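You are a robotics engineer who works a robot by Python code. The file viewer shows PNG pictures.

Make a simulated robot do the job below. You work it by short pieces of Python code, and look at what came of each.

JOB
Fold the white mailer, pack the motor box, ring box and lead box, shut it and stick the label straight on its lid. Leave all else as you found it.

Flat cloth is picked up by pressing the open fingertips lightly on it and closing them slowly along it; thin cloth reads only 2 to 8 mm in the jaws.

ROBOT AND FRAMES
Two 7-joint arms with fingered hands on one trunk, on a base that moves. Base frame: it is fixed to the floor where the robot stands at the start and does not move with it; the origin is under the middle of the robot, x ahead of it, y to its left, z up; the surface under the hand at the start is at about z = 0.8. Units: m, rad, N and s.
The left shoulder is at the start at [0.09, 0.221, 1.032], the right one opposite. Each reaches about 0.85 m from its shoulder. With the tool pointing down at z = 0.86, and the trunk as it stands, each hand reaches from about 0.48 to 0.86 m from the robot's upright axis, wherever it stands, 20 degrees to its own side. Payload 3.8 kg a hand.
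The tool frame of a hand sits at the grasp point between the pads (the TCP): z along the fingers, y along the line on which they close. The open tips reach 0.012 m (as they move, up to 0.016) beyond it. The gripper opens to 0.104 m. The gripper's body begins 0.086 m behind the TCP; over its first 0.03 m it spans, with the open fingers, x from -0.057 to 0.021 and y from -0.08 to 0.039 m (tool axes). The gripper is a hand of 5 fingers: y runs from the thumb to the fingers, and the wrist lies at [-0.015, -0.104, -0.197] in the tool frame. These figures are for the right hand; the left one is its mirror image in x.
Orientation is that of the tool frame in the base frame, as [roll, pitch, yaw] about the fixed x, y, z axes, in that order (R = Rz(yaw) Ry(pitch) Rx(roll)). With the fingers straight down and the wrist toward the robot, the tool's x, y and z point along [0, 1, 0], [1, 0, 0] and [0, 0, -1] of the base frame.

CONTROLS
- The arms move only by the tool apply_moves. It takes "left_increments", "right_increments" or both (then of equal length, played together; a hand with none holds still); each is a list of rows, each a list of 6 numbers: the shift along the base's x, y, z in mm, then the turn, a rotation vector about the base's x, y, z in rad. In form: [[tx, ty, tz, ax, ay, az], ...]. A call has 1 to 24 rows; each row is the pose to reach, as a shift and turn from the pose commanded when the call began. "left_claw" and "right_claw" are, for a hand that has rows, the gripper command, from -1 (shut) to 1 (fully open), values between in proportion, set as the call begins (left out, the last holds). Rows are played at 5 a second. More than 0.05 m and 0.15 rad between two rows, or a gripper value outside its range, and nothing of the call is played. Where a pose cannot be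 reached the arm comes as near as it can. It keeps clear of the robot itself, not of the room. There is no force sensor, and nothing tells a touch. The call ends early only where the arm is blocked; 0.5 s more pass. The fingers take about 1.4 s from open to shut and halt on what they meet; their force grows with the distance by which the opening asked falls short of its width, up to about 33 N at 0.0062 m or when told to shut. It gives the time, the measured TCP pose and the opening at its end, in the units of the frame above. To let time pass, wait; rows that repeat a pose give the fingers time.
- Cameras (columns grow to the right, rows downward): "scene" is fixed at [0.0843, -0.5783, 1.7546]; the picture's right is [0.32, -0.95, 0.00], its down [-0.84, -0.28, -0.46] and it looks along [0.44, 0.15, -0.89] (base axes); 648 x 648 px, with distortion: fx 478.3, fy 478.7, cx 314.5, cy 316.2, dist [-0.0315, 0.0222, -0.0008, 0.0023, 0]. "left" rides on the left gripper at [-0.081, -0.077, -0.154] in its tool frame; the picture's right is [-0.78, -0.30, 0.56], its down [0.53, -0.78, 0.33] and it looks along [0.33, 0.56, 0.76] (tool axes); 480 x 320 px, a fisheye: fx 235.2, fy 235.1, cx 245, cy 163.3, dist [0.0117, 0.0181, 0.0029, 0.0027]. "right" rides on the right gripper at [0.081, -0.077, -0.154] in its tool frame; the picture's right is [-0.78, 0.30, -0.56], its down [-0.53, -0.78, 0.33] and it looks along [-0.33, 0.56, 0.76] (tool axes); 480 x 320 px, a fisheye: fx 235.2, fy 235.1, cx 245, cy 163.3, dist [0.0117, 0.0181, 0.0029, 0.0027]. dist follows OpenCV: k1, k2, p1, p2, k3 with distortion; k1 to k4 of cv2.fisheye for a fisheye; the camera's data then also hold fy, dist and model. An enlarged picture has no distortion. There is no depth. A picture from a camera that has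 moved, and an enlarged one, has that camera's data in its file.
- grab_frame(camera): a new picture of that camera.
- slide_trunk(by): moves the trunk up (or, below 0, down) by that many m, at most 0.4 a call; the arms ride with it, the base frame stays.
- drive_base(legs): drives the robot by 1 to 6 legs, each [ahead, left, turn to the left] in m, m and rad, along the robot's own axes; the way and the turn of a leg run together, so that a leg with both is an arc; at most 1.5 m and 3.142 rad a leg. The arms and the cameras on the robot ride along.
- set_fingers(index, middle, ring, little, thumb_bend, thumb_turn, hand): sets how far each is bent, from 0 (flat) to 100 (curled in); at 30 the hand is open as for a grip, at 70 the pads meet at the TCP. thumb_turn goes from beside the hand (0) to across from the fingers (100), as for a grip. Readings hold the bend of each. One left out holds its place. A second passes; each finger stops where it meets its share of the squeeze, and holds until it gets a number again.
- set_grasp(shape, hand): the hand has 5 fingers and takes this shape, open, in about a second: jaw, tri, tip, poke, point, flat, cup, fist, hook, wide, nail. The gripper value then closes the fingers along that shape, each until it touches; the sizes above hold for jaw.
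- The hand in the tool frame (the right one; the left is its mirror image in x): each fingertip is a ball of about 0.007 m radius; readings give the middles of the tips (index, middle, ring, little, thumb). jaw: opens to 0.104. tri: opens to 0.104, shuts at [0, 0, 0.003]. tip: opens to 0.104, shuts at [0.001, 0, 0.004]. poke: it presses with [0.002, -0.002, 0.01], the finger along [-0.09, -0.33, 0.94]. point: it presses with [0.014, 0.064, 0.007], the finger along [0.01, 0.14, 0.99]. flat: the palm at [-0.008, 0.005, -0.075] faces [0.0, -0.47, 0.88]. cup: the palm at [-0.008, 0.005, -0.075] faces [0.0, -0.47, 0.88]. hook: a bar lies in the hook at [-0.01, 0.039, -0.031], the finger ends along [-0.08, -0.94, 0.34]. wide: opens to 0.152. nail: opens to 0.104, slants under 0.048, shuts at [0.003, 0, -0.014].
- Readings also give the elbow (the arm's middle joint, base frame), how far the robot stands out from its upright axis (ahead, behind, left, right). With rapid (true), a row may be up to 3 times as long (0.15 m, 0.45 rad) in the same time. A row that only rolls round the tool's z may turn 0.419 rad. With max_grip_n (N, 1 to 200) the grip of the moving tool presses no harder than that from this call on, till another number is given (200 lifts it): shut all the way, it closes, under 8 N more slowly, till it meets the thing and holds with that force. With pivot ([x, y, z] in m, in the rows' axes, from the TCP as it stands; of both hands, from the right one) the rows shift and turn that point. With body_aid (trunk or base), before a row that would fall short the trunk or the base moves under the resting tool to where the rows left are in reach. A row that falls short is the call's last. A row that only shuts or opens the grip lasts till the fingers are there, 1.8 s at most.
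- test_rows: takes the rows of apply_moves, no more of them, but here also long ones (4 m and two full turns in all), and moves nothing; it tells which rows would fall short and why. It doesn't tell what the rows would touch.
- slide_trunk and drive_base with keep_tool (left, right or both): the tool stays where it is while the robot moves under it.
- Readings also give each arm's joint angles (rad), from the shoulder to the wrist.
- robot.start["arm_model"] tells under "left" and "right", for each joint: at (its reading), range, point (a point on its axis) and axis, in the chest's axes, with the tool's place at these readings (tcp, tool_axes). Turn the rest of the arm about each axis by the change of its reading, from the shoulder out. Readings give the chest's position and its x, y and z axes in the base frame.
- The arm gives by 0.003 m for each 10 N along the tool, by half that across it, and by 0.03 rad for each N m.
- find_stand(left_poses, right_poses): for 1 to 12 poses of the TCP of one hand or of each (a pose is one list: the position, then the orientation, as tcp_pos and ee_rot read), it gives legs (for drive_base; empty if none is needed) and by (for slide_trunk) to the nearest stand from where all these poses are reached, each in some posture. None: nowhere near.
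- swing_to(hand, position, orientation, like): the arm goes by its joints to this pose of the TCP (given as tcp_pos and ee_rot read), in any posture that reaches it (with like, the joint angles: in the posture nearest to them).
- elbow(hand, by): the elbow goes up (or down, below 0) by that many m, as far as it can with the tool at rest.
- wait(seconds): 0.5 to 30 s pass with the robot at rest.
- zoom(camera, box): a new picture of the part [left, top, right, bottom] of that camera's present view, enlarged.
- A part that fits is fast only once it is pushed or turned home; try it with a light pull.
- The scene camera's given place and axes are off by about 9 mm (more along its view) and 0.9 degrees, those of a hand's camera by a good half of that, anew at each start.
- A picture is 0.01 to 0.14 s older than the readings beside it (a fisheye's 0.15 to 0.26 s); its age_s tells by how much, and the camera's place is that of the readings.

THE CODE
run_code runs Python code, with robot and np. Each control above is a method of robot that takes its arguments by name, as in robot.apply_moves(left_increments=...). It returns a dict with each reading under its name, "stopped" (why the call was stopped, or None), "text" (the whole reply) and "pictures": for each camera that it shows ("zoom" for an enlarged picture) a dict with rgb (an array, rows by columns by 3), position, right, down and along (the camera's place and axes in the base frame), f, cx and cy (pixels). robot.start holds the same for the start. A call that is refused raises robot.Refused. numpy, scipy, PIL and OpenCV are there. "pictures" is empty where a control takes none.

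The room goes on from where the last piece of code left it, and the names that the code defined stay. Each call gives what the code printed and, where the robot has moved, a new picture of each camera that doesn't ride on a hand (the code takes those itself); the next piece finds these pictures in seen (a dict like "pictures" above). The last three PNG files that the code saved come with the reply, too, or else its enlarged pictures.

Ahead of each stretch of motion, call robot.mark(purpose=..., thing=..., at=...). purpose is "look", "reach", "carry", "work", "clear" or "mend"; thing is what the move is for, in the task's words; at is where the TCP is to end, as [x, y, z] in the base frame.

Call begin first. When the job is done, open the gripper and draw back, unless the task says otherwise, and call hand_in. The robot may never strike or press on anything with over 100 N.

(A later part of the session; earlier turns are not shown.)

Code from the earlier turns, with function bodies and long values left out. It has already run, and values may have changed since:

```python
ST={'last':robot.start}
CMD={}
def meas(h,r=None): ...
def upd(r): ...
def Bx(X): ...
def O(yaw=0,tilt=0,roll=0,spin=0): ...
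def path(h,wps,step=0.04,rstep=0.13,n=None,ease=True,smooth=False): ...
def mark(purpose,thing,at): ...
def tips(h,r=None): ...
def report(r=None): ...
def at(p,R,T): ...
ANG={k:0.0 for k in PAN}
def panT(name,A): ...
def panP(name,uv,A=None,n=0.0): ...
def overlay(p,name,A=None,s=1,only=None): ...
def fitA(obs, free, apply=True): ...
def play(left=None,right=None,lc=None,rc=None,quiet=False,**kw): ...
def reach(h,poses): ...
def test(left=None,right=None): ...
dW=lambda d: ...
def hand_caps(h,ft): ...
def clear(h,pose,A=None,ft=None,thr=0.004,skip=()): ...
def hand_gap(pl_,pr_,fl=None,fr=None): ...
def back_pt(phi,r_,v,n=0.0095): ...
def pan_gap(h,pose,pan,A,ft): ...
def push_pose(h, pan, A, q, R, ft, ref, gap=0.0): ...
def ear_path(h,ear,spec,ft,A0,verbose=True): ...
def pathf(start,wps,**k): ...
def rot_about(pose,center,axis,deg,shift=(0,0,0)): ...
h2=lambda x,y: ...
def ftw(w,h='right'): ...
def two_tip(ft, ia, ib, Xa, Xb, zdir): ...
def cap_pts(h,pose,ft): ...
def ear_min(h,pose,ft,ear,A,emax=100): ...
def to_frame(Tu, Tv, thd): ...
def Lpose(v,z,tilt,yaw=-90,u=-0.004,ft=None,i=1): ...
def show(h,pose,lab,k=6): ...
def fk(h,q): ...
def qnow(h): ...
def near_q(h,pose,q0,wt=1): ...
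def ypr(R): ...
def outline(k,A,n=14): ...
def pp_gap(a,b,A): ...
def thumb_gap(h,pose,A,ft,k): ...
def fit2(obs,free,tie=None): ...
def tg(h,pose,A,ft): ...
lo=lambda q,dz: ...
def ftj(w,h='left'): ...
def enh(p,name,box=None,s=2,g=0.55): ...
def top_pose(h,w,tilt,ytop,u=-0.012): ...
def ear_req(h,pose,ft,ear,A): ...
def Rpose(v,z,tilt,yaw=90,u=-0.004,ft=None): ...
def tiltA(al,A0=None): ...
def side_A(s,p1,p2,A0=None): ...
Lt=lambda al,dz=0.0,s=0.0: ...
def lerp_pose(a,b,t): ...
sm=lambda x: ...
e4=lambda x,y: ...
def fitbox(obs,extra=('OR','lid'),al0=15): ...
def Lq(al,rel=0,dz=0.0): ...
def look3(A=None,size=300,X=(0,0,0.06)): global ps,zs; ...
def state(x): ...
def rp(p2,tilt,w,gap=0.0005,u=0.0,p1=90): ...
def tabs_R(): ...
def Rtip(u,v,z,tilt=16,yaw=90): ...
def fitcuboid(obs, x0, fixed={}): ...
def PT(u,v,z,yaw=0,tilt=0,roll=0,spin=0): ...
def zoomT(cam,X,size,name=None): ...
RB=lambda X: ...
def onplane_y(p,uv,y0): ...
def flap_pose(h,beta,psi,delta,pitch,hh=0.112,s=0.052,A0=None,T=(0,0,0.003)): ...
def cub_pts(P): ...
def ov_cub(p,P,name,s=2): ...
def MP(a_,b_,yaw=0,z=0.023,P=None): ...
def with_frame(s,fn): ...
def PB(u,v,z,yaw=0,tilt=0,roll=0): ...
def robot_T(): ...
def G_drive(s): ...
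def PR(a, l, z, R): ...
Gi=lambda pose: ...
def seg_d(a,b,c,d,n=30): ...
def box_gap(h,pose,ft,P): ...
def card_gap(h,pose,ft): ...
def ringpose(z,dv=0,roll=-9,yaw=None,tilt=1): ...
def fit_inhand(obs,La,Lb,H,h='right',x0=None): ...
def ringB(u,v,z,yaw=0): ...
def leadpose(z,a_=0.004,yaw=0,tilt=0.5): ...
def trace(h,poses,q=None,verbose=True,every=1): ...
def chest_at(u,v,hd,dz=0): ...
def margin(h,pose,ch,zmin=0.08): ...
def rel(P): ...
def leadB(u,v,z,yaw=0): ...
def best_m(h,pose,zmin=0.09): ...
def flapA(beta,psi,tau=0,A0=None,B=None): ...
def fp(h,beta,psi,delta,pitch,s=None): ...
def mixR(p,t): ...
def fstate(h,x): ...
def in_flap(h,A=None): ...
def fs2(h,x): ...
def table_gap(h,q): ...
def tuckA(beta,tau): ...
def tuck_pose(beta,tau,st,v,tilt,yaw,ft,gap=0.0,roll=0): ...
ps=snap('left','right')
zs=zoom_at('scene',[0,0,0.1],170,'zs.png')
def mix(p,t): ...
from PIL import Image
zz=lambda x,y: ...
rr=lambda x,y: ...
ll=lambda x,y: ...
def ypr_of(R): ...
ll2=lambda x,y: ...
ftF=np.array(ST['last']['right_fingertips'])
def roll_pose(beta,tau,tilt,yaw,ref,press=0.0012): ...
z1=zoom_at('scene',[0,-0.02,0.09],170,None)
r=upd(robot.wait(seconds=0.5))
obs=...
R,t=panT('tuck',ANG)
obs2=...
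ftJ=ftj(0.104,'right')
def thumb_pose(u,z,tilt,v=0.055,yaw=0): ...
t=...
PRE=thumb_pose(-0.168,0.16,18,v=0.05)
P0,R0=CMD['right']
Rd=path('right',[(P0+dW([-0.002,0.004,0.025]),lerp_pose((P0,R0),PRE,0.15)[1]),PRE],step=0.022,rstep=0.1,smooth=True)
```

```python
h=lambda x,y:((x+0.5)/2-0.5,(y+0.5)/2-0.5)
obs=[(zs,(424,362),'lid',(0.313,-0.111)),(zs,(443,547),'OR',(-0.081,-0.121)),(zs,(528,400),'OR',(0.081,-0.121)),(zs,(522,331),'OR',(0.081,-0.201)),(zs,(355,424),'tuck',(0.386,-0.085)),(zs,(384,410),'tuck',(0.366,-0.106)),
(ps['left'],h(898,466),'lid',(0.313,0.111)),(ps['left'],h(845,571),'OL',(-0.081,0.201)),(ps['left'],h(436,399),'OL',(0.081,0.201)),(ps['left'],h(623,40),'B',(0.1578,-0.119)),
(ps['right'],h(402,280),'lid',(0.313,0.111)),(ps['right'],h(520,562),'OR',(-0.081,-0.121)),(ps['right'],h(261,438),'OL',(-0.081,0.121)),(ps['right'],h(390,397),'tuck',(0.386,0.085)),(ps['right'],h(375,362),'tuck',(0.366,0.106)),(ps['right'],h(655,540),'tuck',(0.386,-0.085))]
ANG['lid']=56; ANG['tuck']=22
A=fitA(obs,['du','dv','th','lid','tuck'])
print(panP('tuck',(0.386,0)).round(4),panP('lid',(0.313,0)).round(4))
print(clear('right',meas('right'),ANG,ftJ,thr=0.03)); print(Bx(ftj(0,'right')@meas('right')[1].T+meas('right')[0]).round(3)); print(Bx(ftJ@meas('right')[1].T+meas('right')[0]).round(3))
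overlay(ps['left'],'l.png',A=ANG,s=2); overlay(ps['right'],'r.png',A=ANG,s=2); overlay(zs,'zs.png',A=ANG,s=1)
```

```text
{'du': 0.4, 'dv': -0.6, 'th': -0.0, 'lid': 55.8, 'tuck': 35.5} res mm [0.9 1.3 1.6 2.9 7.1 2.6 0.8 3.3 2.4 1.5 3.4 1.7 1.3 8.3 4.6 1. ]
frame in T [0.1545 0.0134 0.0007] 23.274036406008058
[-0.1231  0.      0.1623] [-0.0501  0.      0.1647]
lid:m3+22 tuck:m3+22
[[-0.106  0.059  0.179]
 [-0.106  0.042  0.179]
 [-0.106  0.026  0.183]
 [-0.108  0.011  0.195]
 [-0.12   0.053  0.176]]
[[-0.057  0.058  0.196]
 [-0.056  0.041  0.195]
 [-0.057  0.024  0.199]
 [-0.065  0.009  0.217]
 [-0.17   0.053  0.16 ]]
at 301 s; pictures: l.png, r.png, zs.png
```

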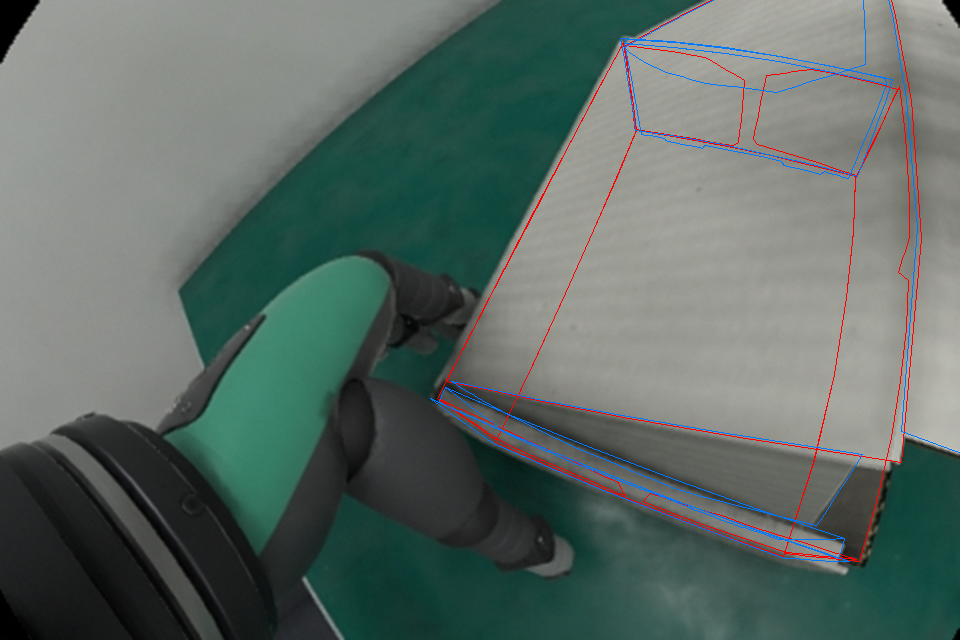

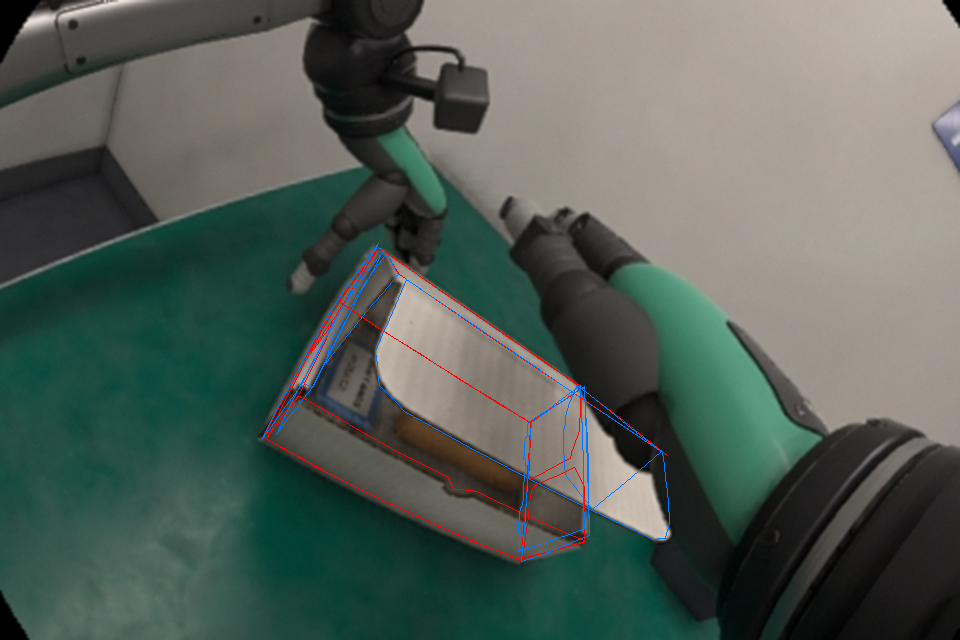

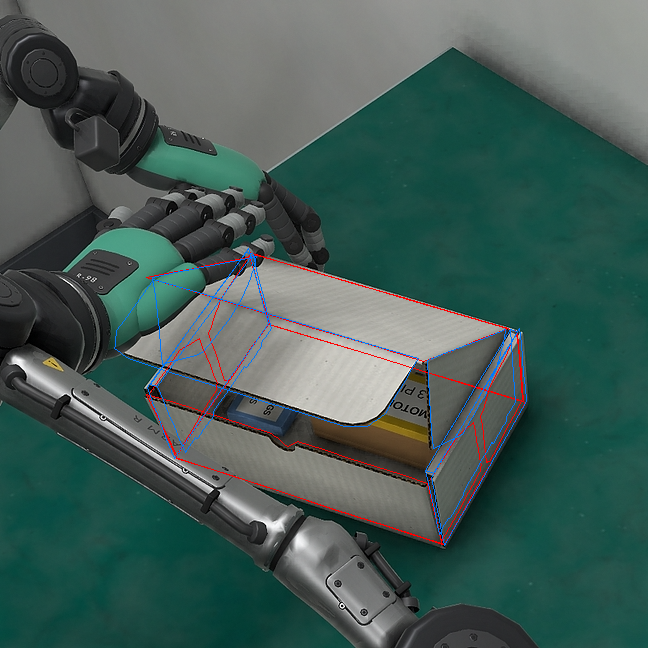

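```python
mark('reach','mailer tuck flap',thumb_pose(-0.144,0.098,15)[0])
r=upd(robot.set_grasp(shape='jaw',hand='right')); print(r['right_bend'],r['right_fingertips'],r['right_gripper_width'])
ANG['F']=84.5
wp=[(-0.160,0.122,15.5,62,35.5),(-0.154,0.100,14.5,70,35.5),(-0.144,0.098,16,69,37),(-0.129,0.093,21,65,58),(-0.1115,0.091,22.5,61,77),(-0.0925,0.091,19.5,57.5,94),(-0.0775,0.0915,16.5,55,106)]
WB=[thumb_pose(u,z,ti,v=0.053) for u,z,ti,_,_ in wp]
Pl,Rl=CMD['left']; BK2=(Pl+dW([-0.005,-0.009,0]),Rl)
for p,w in zip(WB,wp): print(w,clear('right',p,tuckA(w[3],w[4]),ftJ,thr=0.012),'|',hand_gap(BK2,p,fr=ftJ))
print(clear('left',BK2,ANG,thr=0.012),reach('left',[BK2]))
test(left=[BK2],right=path('right',WB,step=0.01,smooth=True))
look3(size=200,X=(0,0,0.11))
```

```text
[28.0, 29.0, 27.0, 25.0, 32.0, 92.0] [[0.0067, 0.0613, 0.0022], [-0.0109, 0.0597, 0.0043], [-0.0283, 0.0641, -0.0011], [-0.0442, 0.0599, -0.021], [0.009, -0.0532, 0.0038]] 0.0978
(-0.16, 0.122, 15.5, 62, 35.5) lid:m3-2 tuck:i3+4 | cam-i1 54
(-0.154, 0.1, 14.5, 70, 35.5) lid:m3-3 tuck:t3+7 | cam-i1 65
(-0.144, 0.098, 16, 69, 37) lid:m3-1 tuck:t3-1 | cam-i1 63
(-0.129, 0.093, 21, 65, 58) lid:m3+0 tuck:t3-2 | cam-i1 59
(-0.1115, 0.091, 22.5, 61, 77) lid:m3+1 tuck:t3-2 | cam-i1 56
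(-0.0925, 0.091, 19.5, 57.5, 94) F:t3+4 lid:m3+2 tuck:t3-3 | palm-i3 46
(-0.0775, 0.0915, 16.5, 55, 106) F:t3+7 lid:m3+4 tuck:t3-3 | palm-i3 35
B:i3-2 lid:i2+3 [0.5637]
left d 0.564..0.564 step 0.010 0.000 every row is in reach
right d 0.365..0.439 step 0.011 0.062 every row is in reach
at 305 s; pictures: scene, l.png, r.png, zs.png
```

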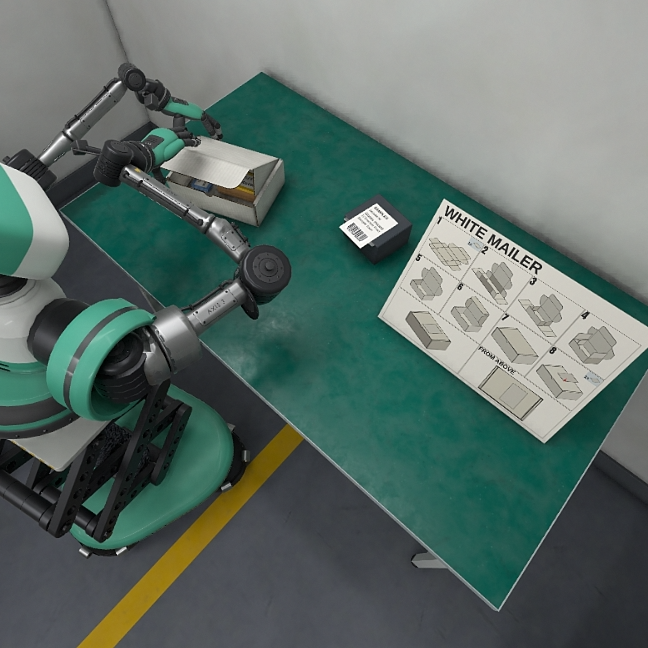

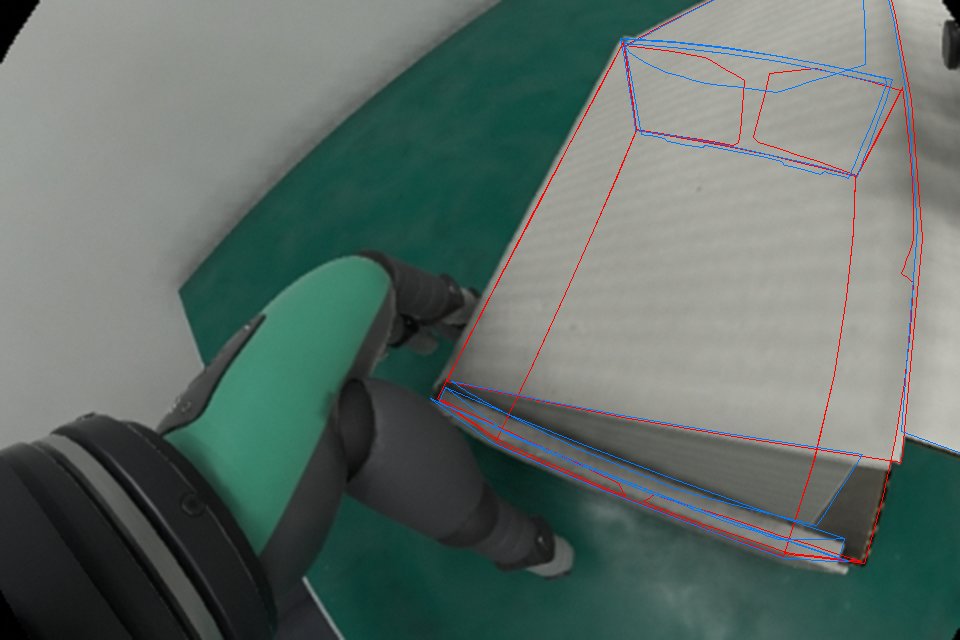

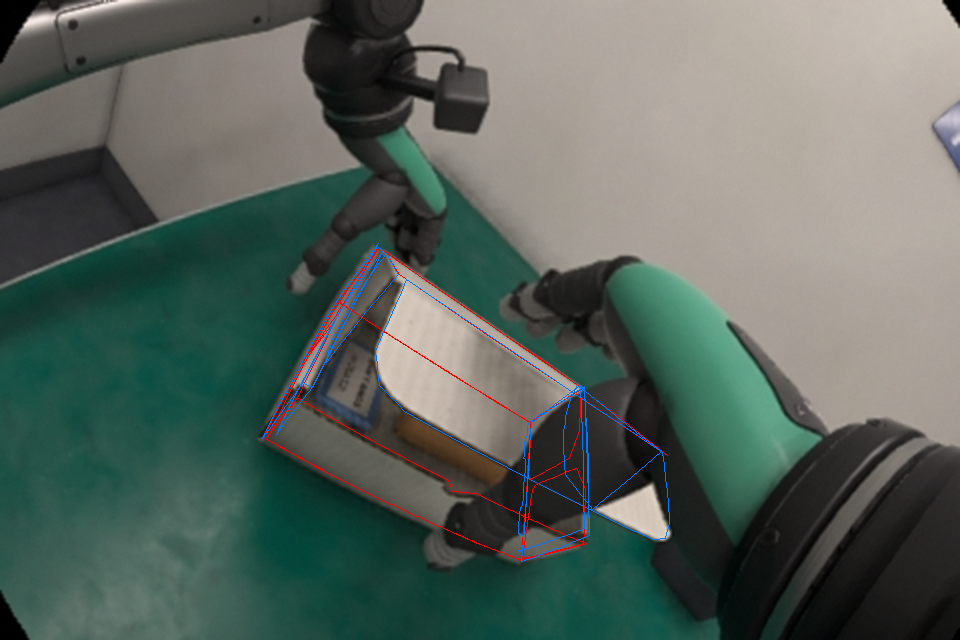

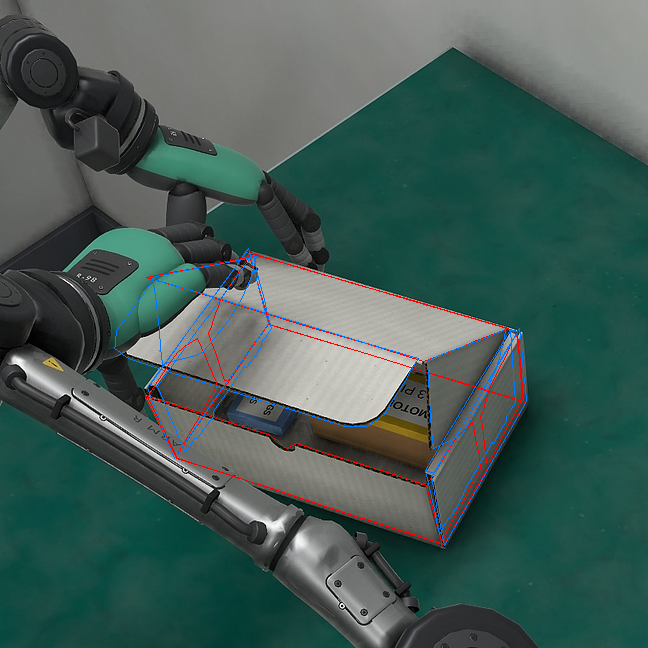

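```python
Re1=path('right',WB[:2],step=0.016,smooth=True,ease=False)
Re2=pathf(WB[1],WB[2:5],step=0.007,rstep=0.04,smooth=True,ease=False)
Le=path('left',[BK2],n=4)
print(len(Re1),len(Re2))
mark('work','mailer tuck flap',WB[4][0])
play(left=Le,right=Re1+Re2)
print(tips('left').round(4),ST['last']['left_bend']); print(tips('right').round(4),ST['last']['right_bend'])
look3(A=tuckA(61,77),size=170,X=(0,0,0.09))
```

```text
5 6
left tcp [0.0522 0.1043 0.0605] err mm [ 1.5 -1.5  1.1] rot [0.002 0.001 0.008] w 0.096 q [ 1.48  0.37 -0.76  1.07  1.24 -1.38 -0.09] elb [-0.25  0.36  0.15]
right tcp [-0.058   0.0534  0.1158] err mm [-1.1  0.4 -0. ] rot [ 0.003 -0.004  0.003] w 0.0934 q [ 1.57  0.45 -1.24  1.99  0.41 -1.54  1.22] elb [-0.32 -0.27  0.17]
[[0.0902 0.0603 0.057 ]
 [0.1017 0.0708 0.0508]
 [0.1134 0.0825 0.0488]
 [0.1257 0.0981 0.0647]
 [0.0087 0.1451 0.0627]] [32.0, 30.0, 30.0, 30.0, 33.0, 97.0]
[[-0.003   0.0597  0.1365]
 [-0.0013  0.0435  0.1353]
 [-0.0024  0.0266  0.1396]
 [-0.0133  0.01    0.155 ]
 [-0.1108  0.0537  0.0918]] [31.0, 29.0, 30.0, 30.0, 36.0, 97.0]
at 310 s; pictures: scene, l.png, r.png, zs.png
```

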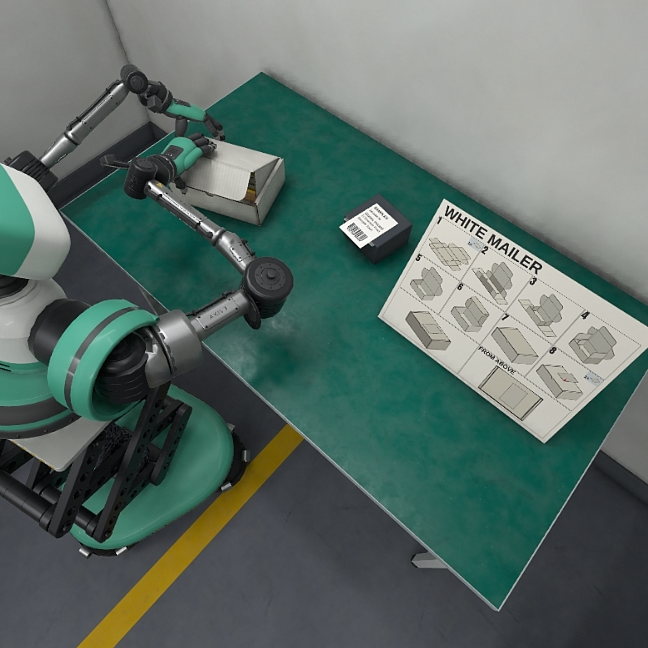

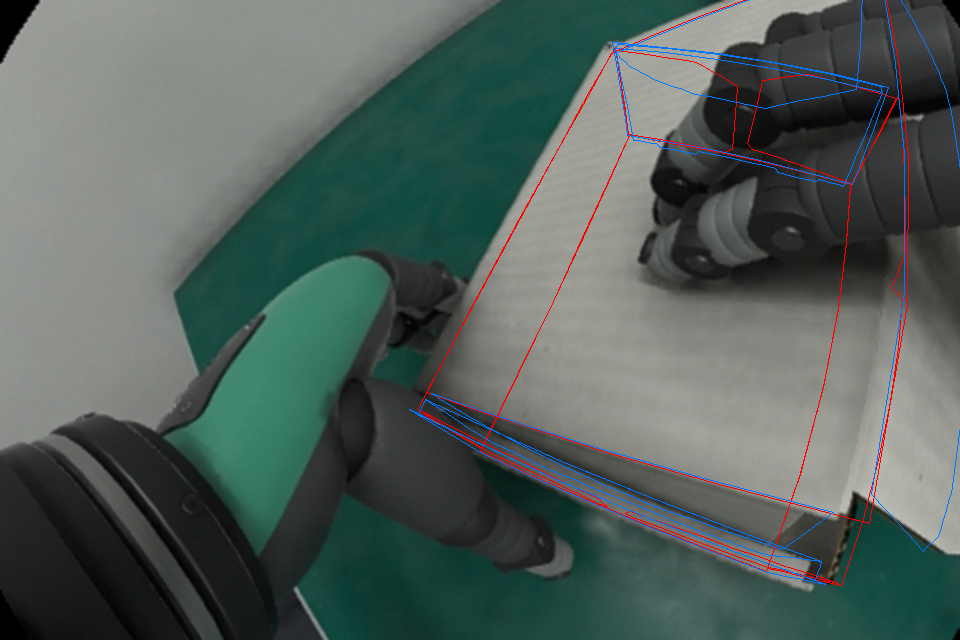

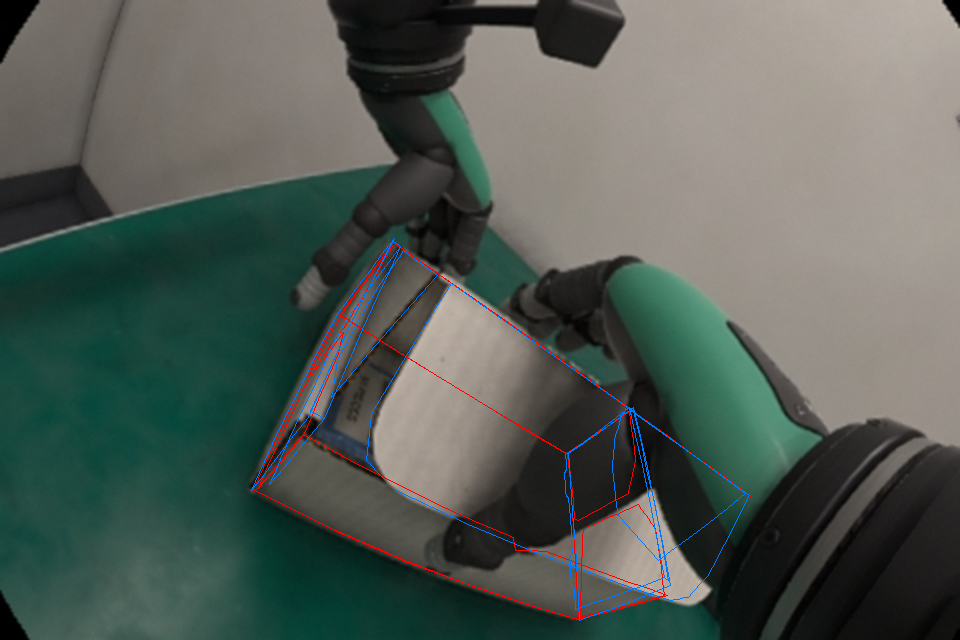

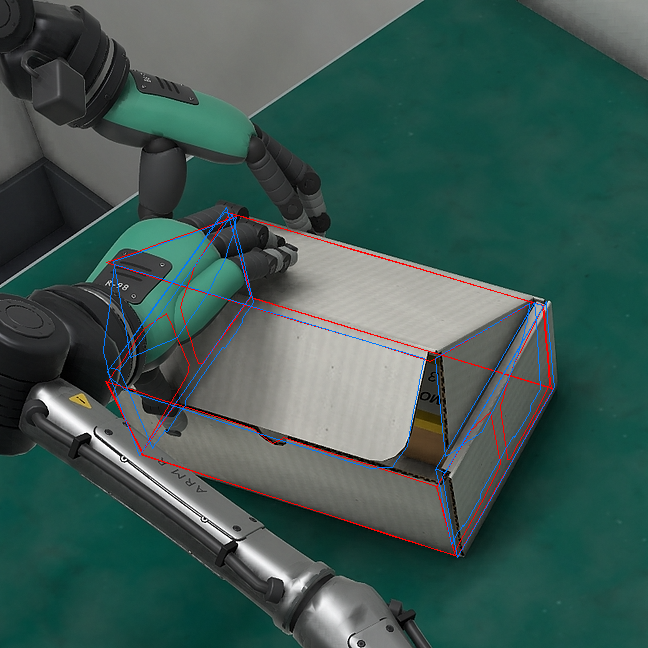

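```python
obs=[(zs,(440,352),'lid',(0.313,-0.111)),(zs,(461,555),'OR',(-0.081,-0.121)),(zs,(558,387),'OR',(0.081,-0.121)),(zs,(550,303),'OR',(0.081,-0.201)),(zs,(378,461),'tuck',(0.386,-0.085)),(zs,(408,437),'tuck',(0.366,-0.106)),
(ps['left'],h(846,519),'lid',(0.313,0.111)),(ps['left'],h(812,588),'OL',(-0.081,0.201)),(ps['left'],h(610,43),'B',(0.1578,-0.119)),(ps['left'],h(946,553),'tuck',(0.366,0.106)),
(ps['right'],h(444,278),'lid',(0.313,0.111)),(ps['right'],h(580,618),'OR',(-0.081,-0.121)),(ps['right'],h(250,487),'OL',(-0.081,0.121)),(ps['right'],h(403,493),'tuck',(0.386,0.085)),(ps['right'],h(378,415),'tuck',(0.366,0.106)),(ps['right'],h(672,601),'tuck',(0.386,-0.085))]
ANG['lid']=59; ANG['tuck']=72
A=fitA(obs,['du','dv','th','lid','tuck'])
print(panP('tuck',(0.386,0)).round(4),panP('lid',(0.313,0)).round(4)); print(clear('right',meas('right'),thr=0.012)); print(tips('right').round(4)); print(tips('left').round(4))
overlay(ps['left'],'l.png',A=ANG,s=2); overlay(ps['right'],'r.png',A=ANG,s=2)
```

```text
{'du': 2.6, 'dv': -0.7, 'th': 0.3, 'lid': 60.1, 'tuck': 73.6} res mm [3.5 0.2 1.9 3.2 4.8 2.7 2.1 4.2 2.3 4.2 2.1 0.8 2.8 1.5 1.3 3.7]
frame in T [0.1571 0.0137 0.0007] 23.61511642306699
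[-0.1084  0.      0.1039] [-0.0561  0.      0.1548]
lid:m3-0 tuck:t3-3
[[-0.0053  0.0604  0.1365]
 [-0.0036  0.0442  0.1353]
 [-0.0048  0.0273  0.1396]
 [-0.0158  0.0108  0.155 ]
 [-0.1131  0.0551  0.0918]]
[[0.088  0.0605 0.057 ]
 [0.0995 0.0709 0.0508]
 [0.1113 0.0825 0.0488]
 [0.1237 0.0981 0.0647]
 [0.0069 0.1457 0.0627]]
at 310 s; pictures: l.png, r.png
```

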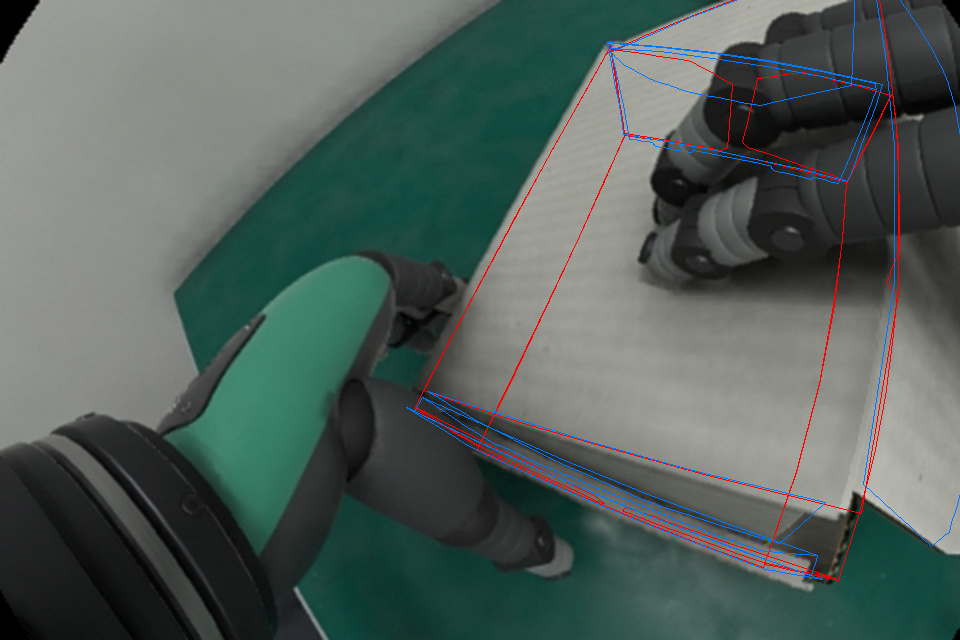

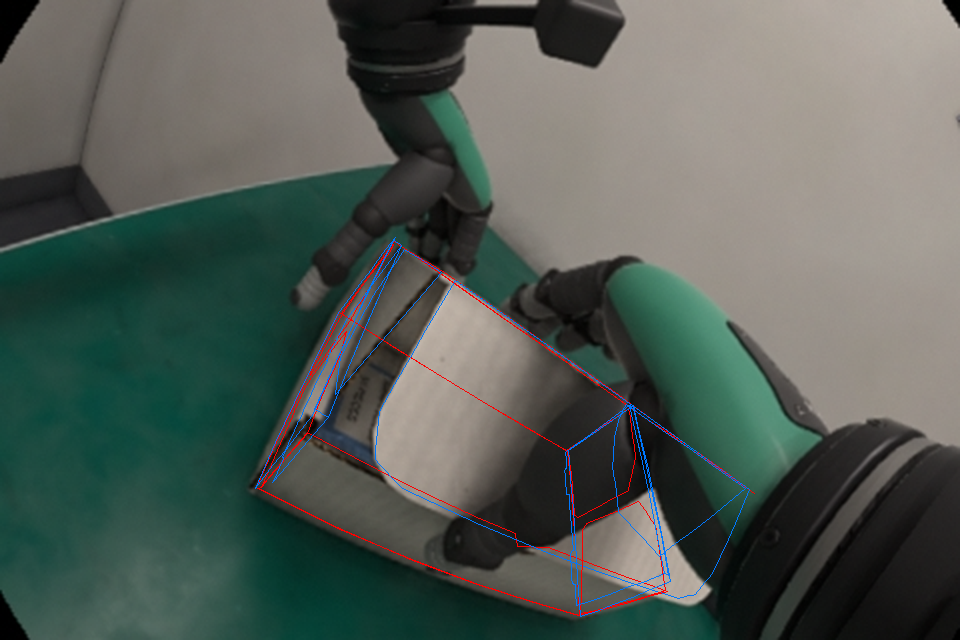

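```python
wp=[(-0.0935,0.0915,20.5,57,92),(-0.0755,0.092,16,53.7,106)]
WB2=[thumb_pose(u,z,ti,v=0.054) for u,z,ti,_,_ in wp]
for p,w in zip(WB2,wp): print(w,clear('right',p,tuckA(w[3],w[4]),ftJ,thr=0.012),'|',hand_gap(CMD['left'],p,fr=ftJ))
Rf=path('right',WB2,n=6,smooth=True,ease=False)
mark('work','mailer tuck flap',WB2[-1][0])
play(right=Rf)
print(tips('left').round(4),ST['last']['left_bend']); print(tips('right').round(4),ST['last']['right_bend'])
look3(A=tuckA(53.7,106),size=170,X=(0,0,0.09))
```

```text
(-0.0935, 0.0915, 20.5, 57, 92) F:t3+5 lid:m3+2 tuck:t3-4 | palm-i3 45
(-0.0755, 0.092, 16, 53.7, 106) F:t3+9 lid:palm+2 tuck:t3-5 | palm-i3 32
left tcp [0.049  0.1057 0.0602] err mm [ 0.3 -0.5  0.8] rot [ 0.002 -0.002  0.008] w 0.0961 q [ 1.48  0.37 -0.76  1.08  1.24 -1.37 -0.09] elb [-0.25  0.36  0.15]
right tcp [-0.0181  0.0553  0.1107] err mm [0.3 1.3 0.2] rot [ 0.001 -0.019  0.004] w 0.0902 q [ 1.6   0.37 -1.2   1.76  0.52 -1.46  1.1 ] elb [-0.32 -0.24  0.18]
[[0.0795 0.0666 0.0546]
 [0.0983 0.0719 0.0506]
 [0.1101 0.0835 0.0487]
 [0.1224 0.0991 0.0647]
 [0.0053 0.1472 0.0613]] [36.0, 30.0, 30.0, 30.0, 33.0, 97.0]
[[ 0.0317  0.0611  0.1212]
 [ 0.038   0.0448  0.1248]
 [ 0.0396  0.0286  0.129 ]
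 [ 0.0303  0.012   0.1454]
 [-0.0732  0.0562  0.0928]] [36.0, 30.0, 30.0, 30.0, 38.0, 97.0]
at 314 s; pictures: scene, l.png, r.png, zs.png
```

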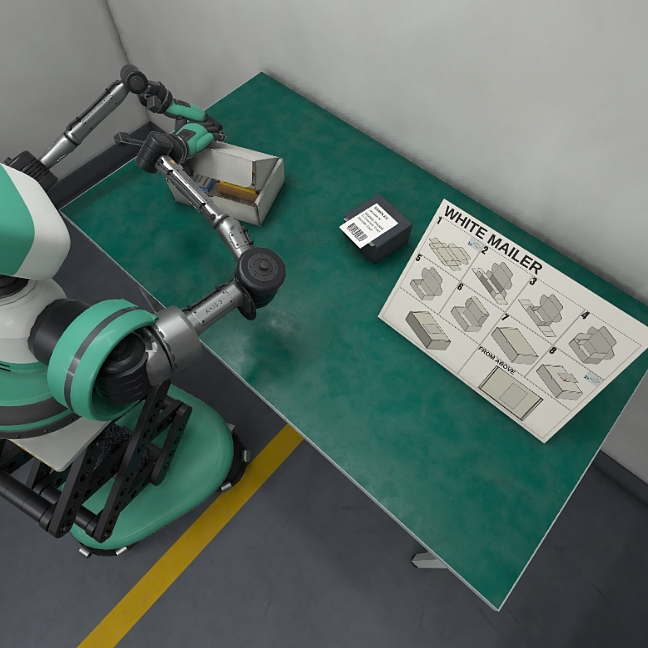

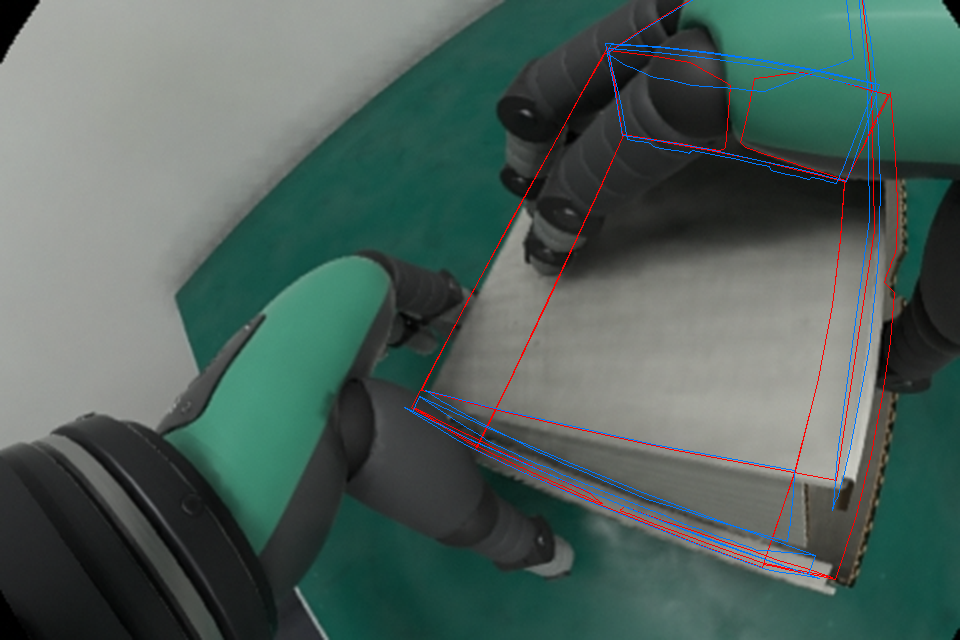

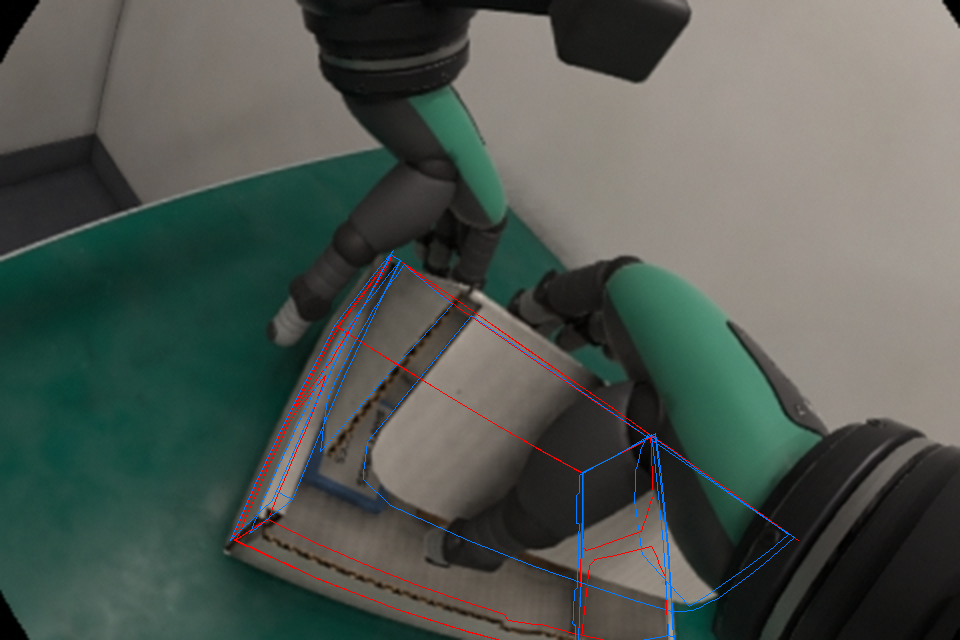

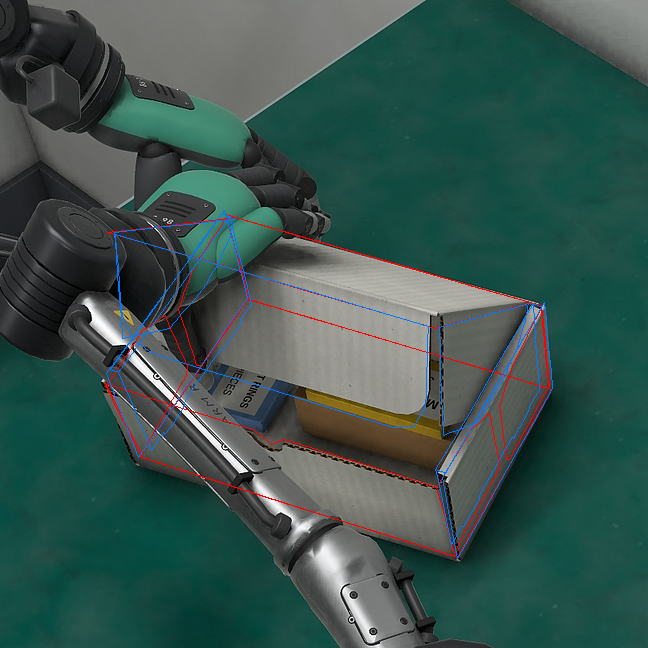

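```python
r=upd(robot.wait(seconds=0.5)); print(r['left_bend'],r['right_bend'])
look3(A=tuckA(51,106),size=170,X=(0,0,0.09))
Image.fromarray(zs['rgb']).resize((1296,1296),Image.LANCZOS).save('zs.png')
Image.fromarray(ps['right']['rgb'][100:320,100:380]).resize((1120,880),Image.LANCZOS).save('r.png')
Image.fromarray(ps['left']['rgb'][0:320,180:480]).resize((900,960),Image.LANCZOS).save('l.png')
```

```text
[35.0, 30.0, 30.0, 30.0, 33.0, 97.0] [36.0, 30.0, 30.0, 30.0, 36.0, 97.0]
at 319 s; pictures: scene, zs.png, r.png, l.png
```

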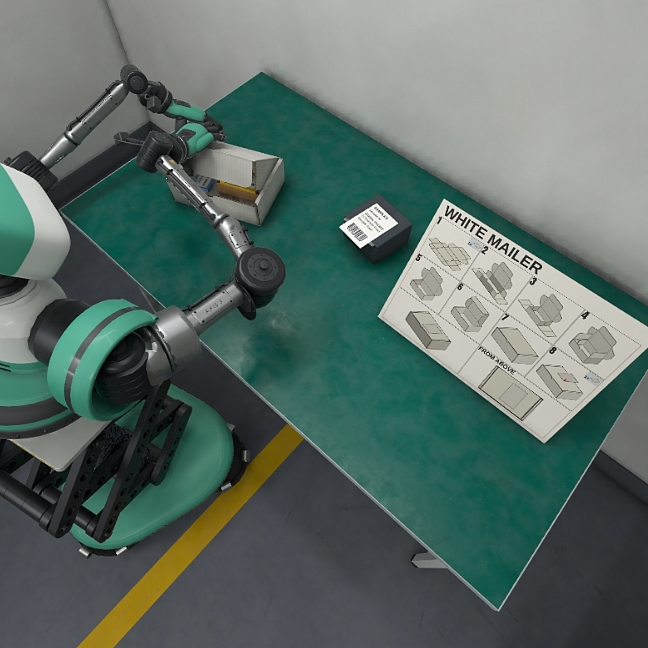

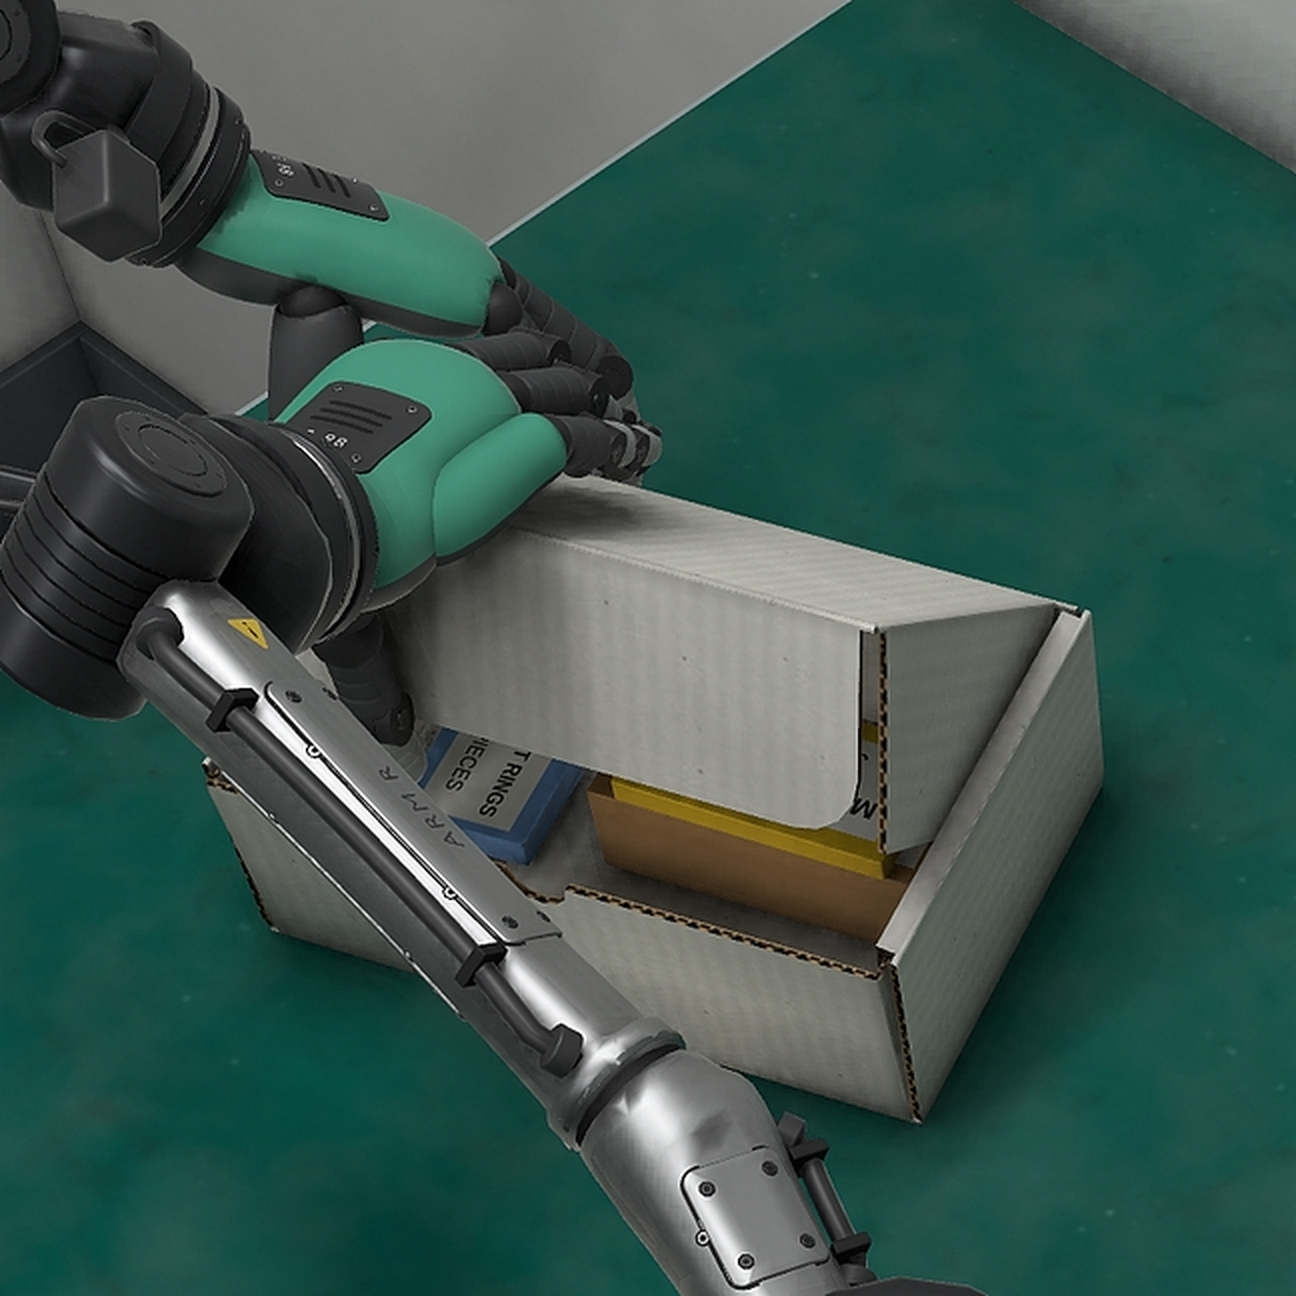

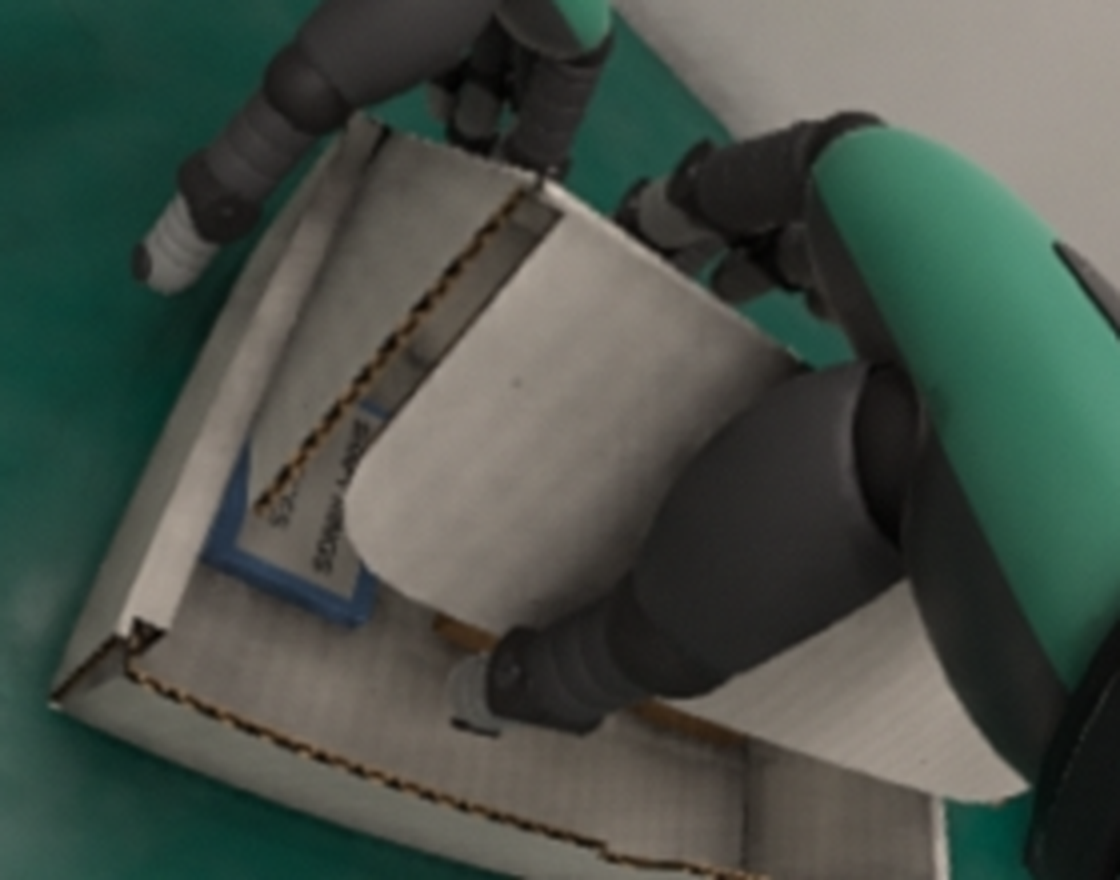

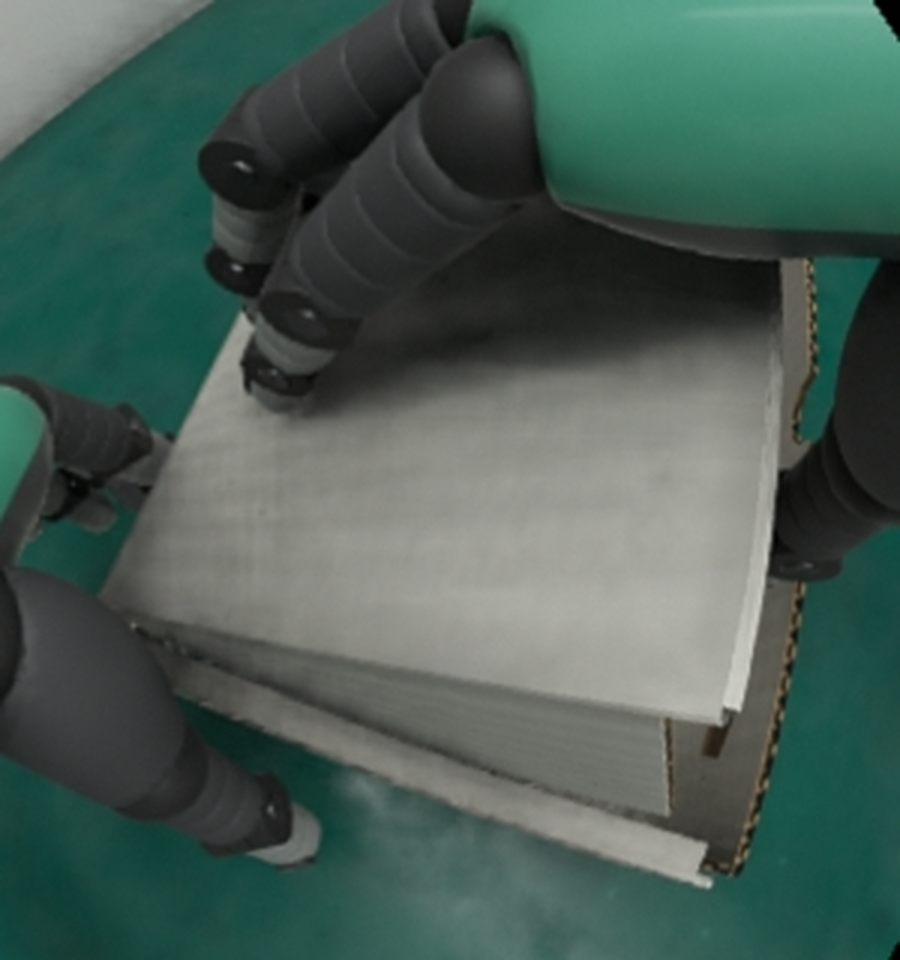

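```python
r4=lambda x,y:(100+(x+0.5)/4-0.5,100+(y+0.5)/4-0.5); l3=lambda x,y:(180+(x+0.5)/3-0.5,(y+0.5)/3-0.5)
obs=[(zs,h(877,630),'lid',(0.313,-0.111)),(zs,h(921,1121),'OR',(-0.081,-0.121)),(zs,h(1104,780),'OR',(0.081,-0.121)),(zs,h(1090,612),'OR',(0.081,-0.201)),(zs,h(896,958),'OR',(-0.081,-0.201)),(zs,h(274,930),'OL',(-0.081,0.121)),(zs,h(205,763),'OL',(-0.081,0.201)),(zs,h(808,829),'tuck',(0.386,-0.085)),(zs,h(858,790),'tuck',(0.366,-0.106)),
(ps['left'],l3(735,712),'lid',(0.313,0.111)),(ps['left'],l3(712,883),'OL',(-0.081,0.201)),
(ps['right'],r4(543,178),'lid',(0.313,0.111)),(ps['right'],r4(54,702),'OL',(-0.081,0.121)),(ps['right'],r4(120,630),'OL',(-0.081,0.201)),(ps['right'],r4(356,114),'OL',(0.081,0.201)),(ps['right'],r4(408,597),'tuck',(0.386,0.085)),(ps['right'],r4(360,462),'tuck',(0.366,0.106)),(ps['right'],r4(965,798),'tuck',(0.386,-0.085)),(ps['right'],r4(132,672),'F',(-0.1578,0.119)),(zs,h(880,975),'F',(-0.1578,-0.119))]
ANG['lid']=51; ANG['tuck']=105
A=fitA(obs,['du','dv','th','lid','tuck','F'])
print(panP('tuck',(0.386,0)).round(4),panP('lid',(0.313,0)).round(4),panP('F',(-0.1578,0.05)).round(4)); print(clear('right',meas('right'),thr=0.012)); print(tips('right').round(4)); print(tips('left').round(4)); report()
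print(ypr_of(CMD['right'][1]),Bx(CMD['right'][0]+CMD['right'][1]@ftJ[4]).round(4),ST['last']['right_fingertips'])
overlay(ps['left'],'l.png',A=ANG,s=2); overlay(ps['right'],'r.png',A=ANG,s=2)
```

```text
{'du': -3.8, 'dv': 0.5, 'th': 1.4, 'lid': 49.8, 'tuck': 111.6, 'F': 85.3} res mm [0.1 1.2 2.2 3.6 2.4 1.  0.9 3.4 1.1 1.1 3.5 1.3 1.1 3.4 5.2 1.  0.6 0.7 0.3 0.5]
frame in T [0.1534 0.0127 0.0007] 24.970793715786282
[-0.063   0.      0.1082] [-0.0405  0.      0.1776] [-0.0864  0.05    0.0785]
lid:palm-5 tuck:palm-5
[[ 0.0371  0.0597  0.1211]
 [ 0.043   0.0432  0.1247]
 [ 0.0442  0.027   0.1289]
 [ 0.0346  0.0106  0.1453]
 [-0.068   0.0562  0.0932]]
[[0.0868 0.0628 0.0538]
 [0.1046 0.0688 0.0504]
 [0.1167 0.0801 0.0484]
 [0.1295 0.0954 0.0643]
 [0.0137 0.1466 0.061 ]]
left tcp [0.0563 0.104  0.0599] err mm [ 1.2 -0.5  0.5] rot [-0.001 -0.002  0.004] w 0.0961 q [ 1.48  0.37 -0.76  1.08  1.24 -1.38 -0.09] elb [-0.24  0.37  0.15]
right tcp [-0.0128  0.0551  0.1108] err mm [0.5 1.3 0.3] rot [ 0.002 -0.016  0.003] w 0.0929 q [ 1.6   0.37 -1.2   1.76  0.52 -1.46  1.1 ] elb [-0.32 -0.23  0.17]
[-1.4 16.   0. ] [-0.0704  0.0552  0.092 ] [[0.0056, 0.0507, 0.0046], [-0.0107, 0.0577, 0.003], [-0.0269, 0.0604, -0.0006], [-0.0434, 0.0563, -0.0191], [-0.0001, -0.0579, 0.0007]]
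at 319 s; pictures: l.png, r.png
```

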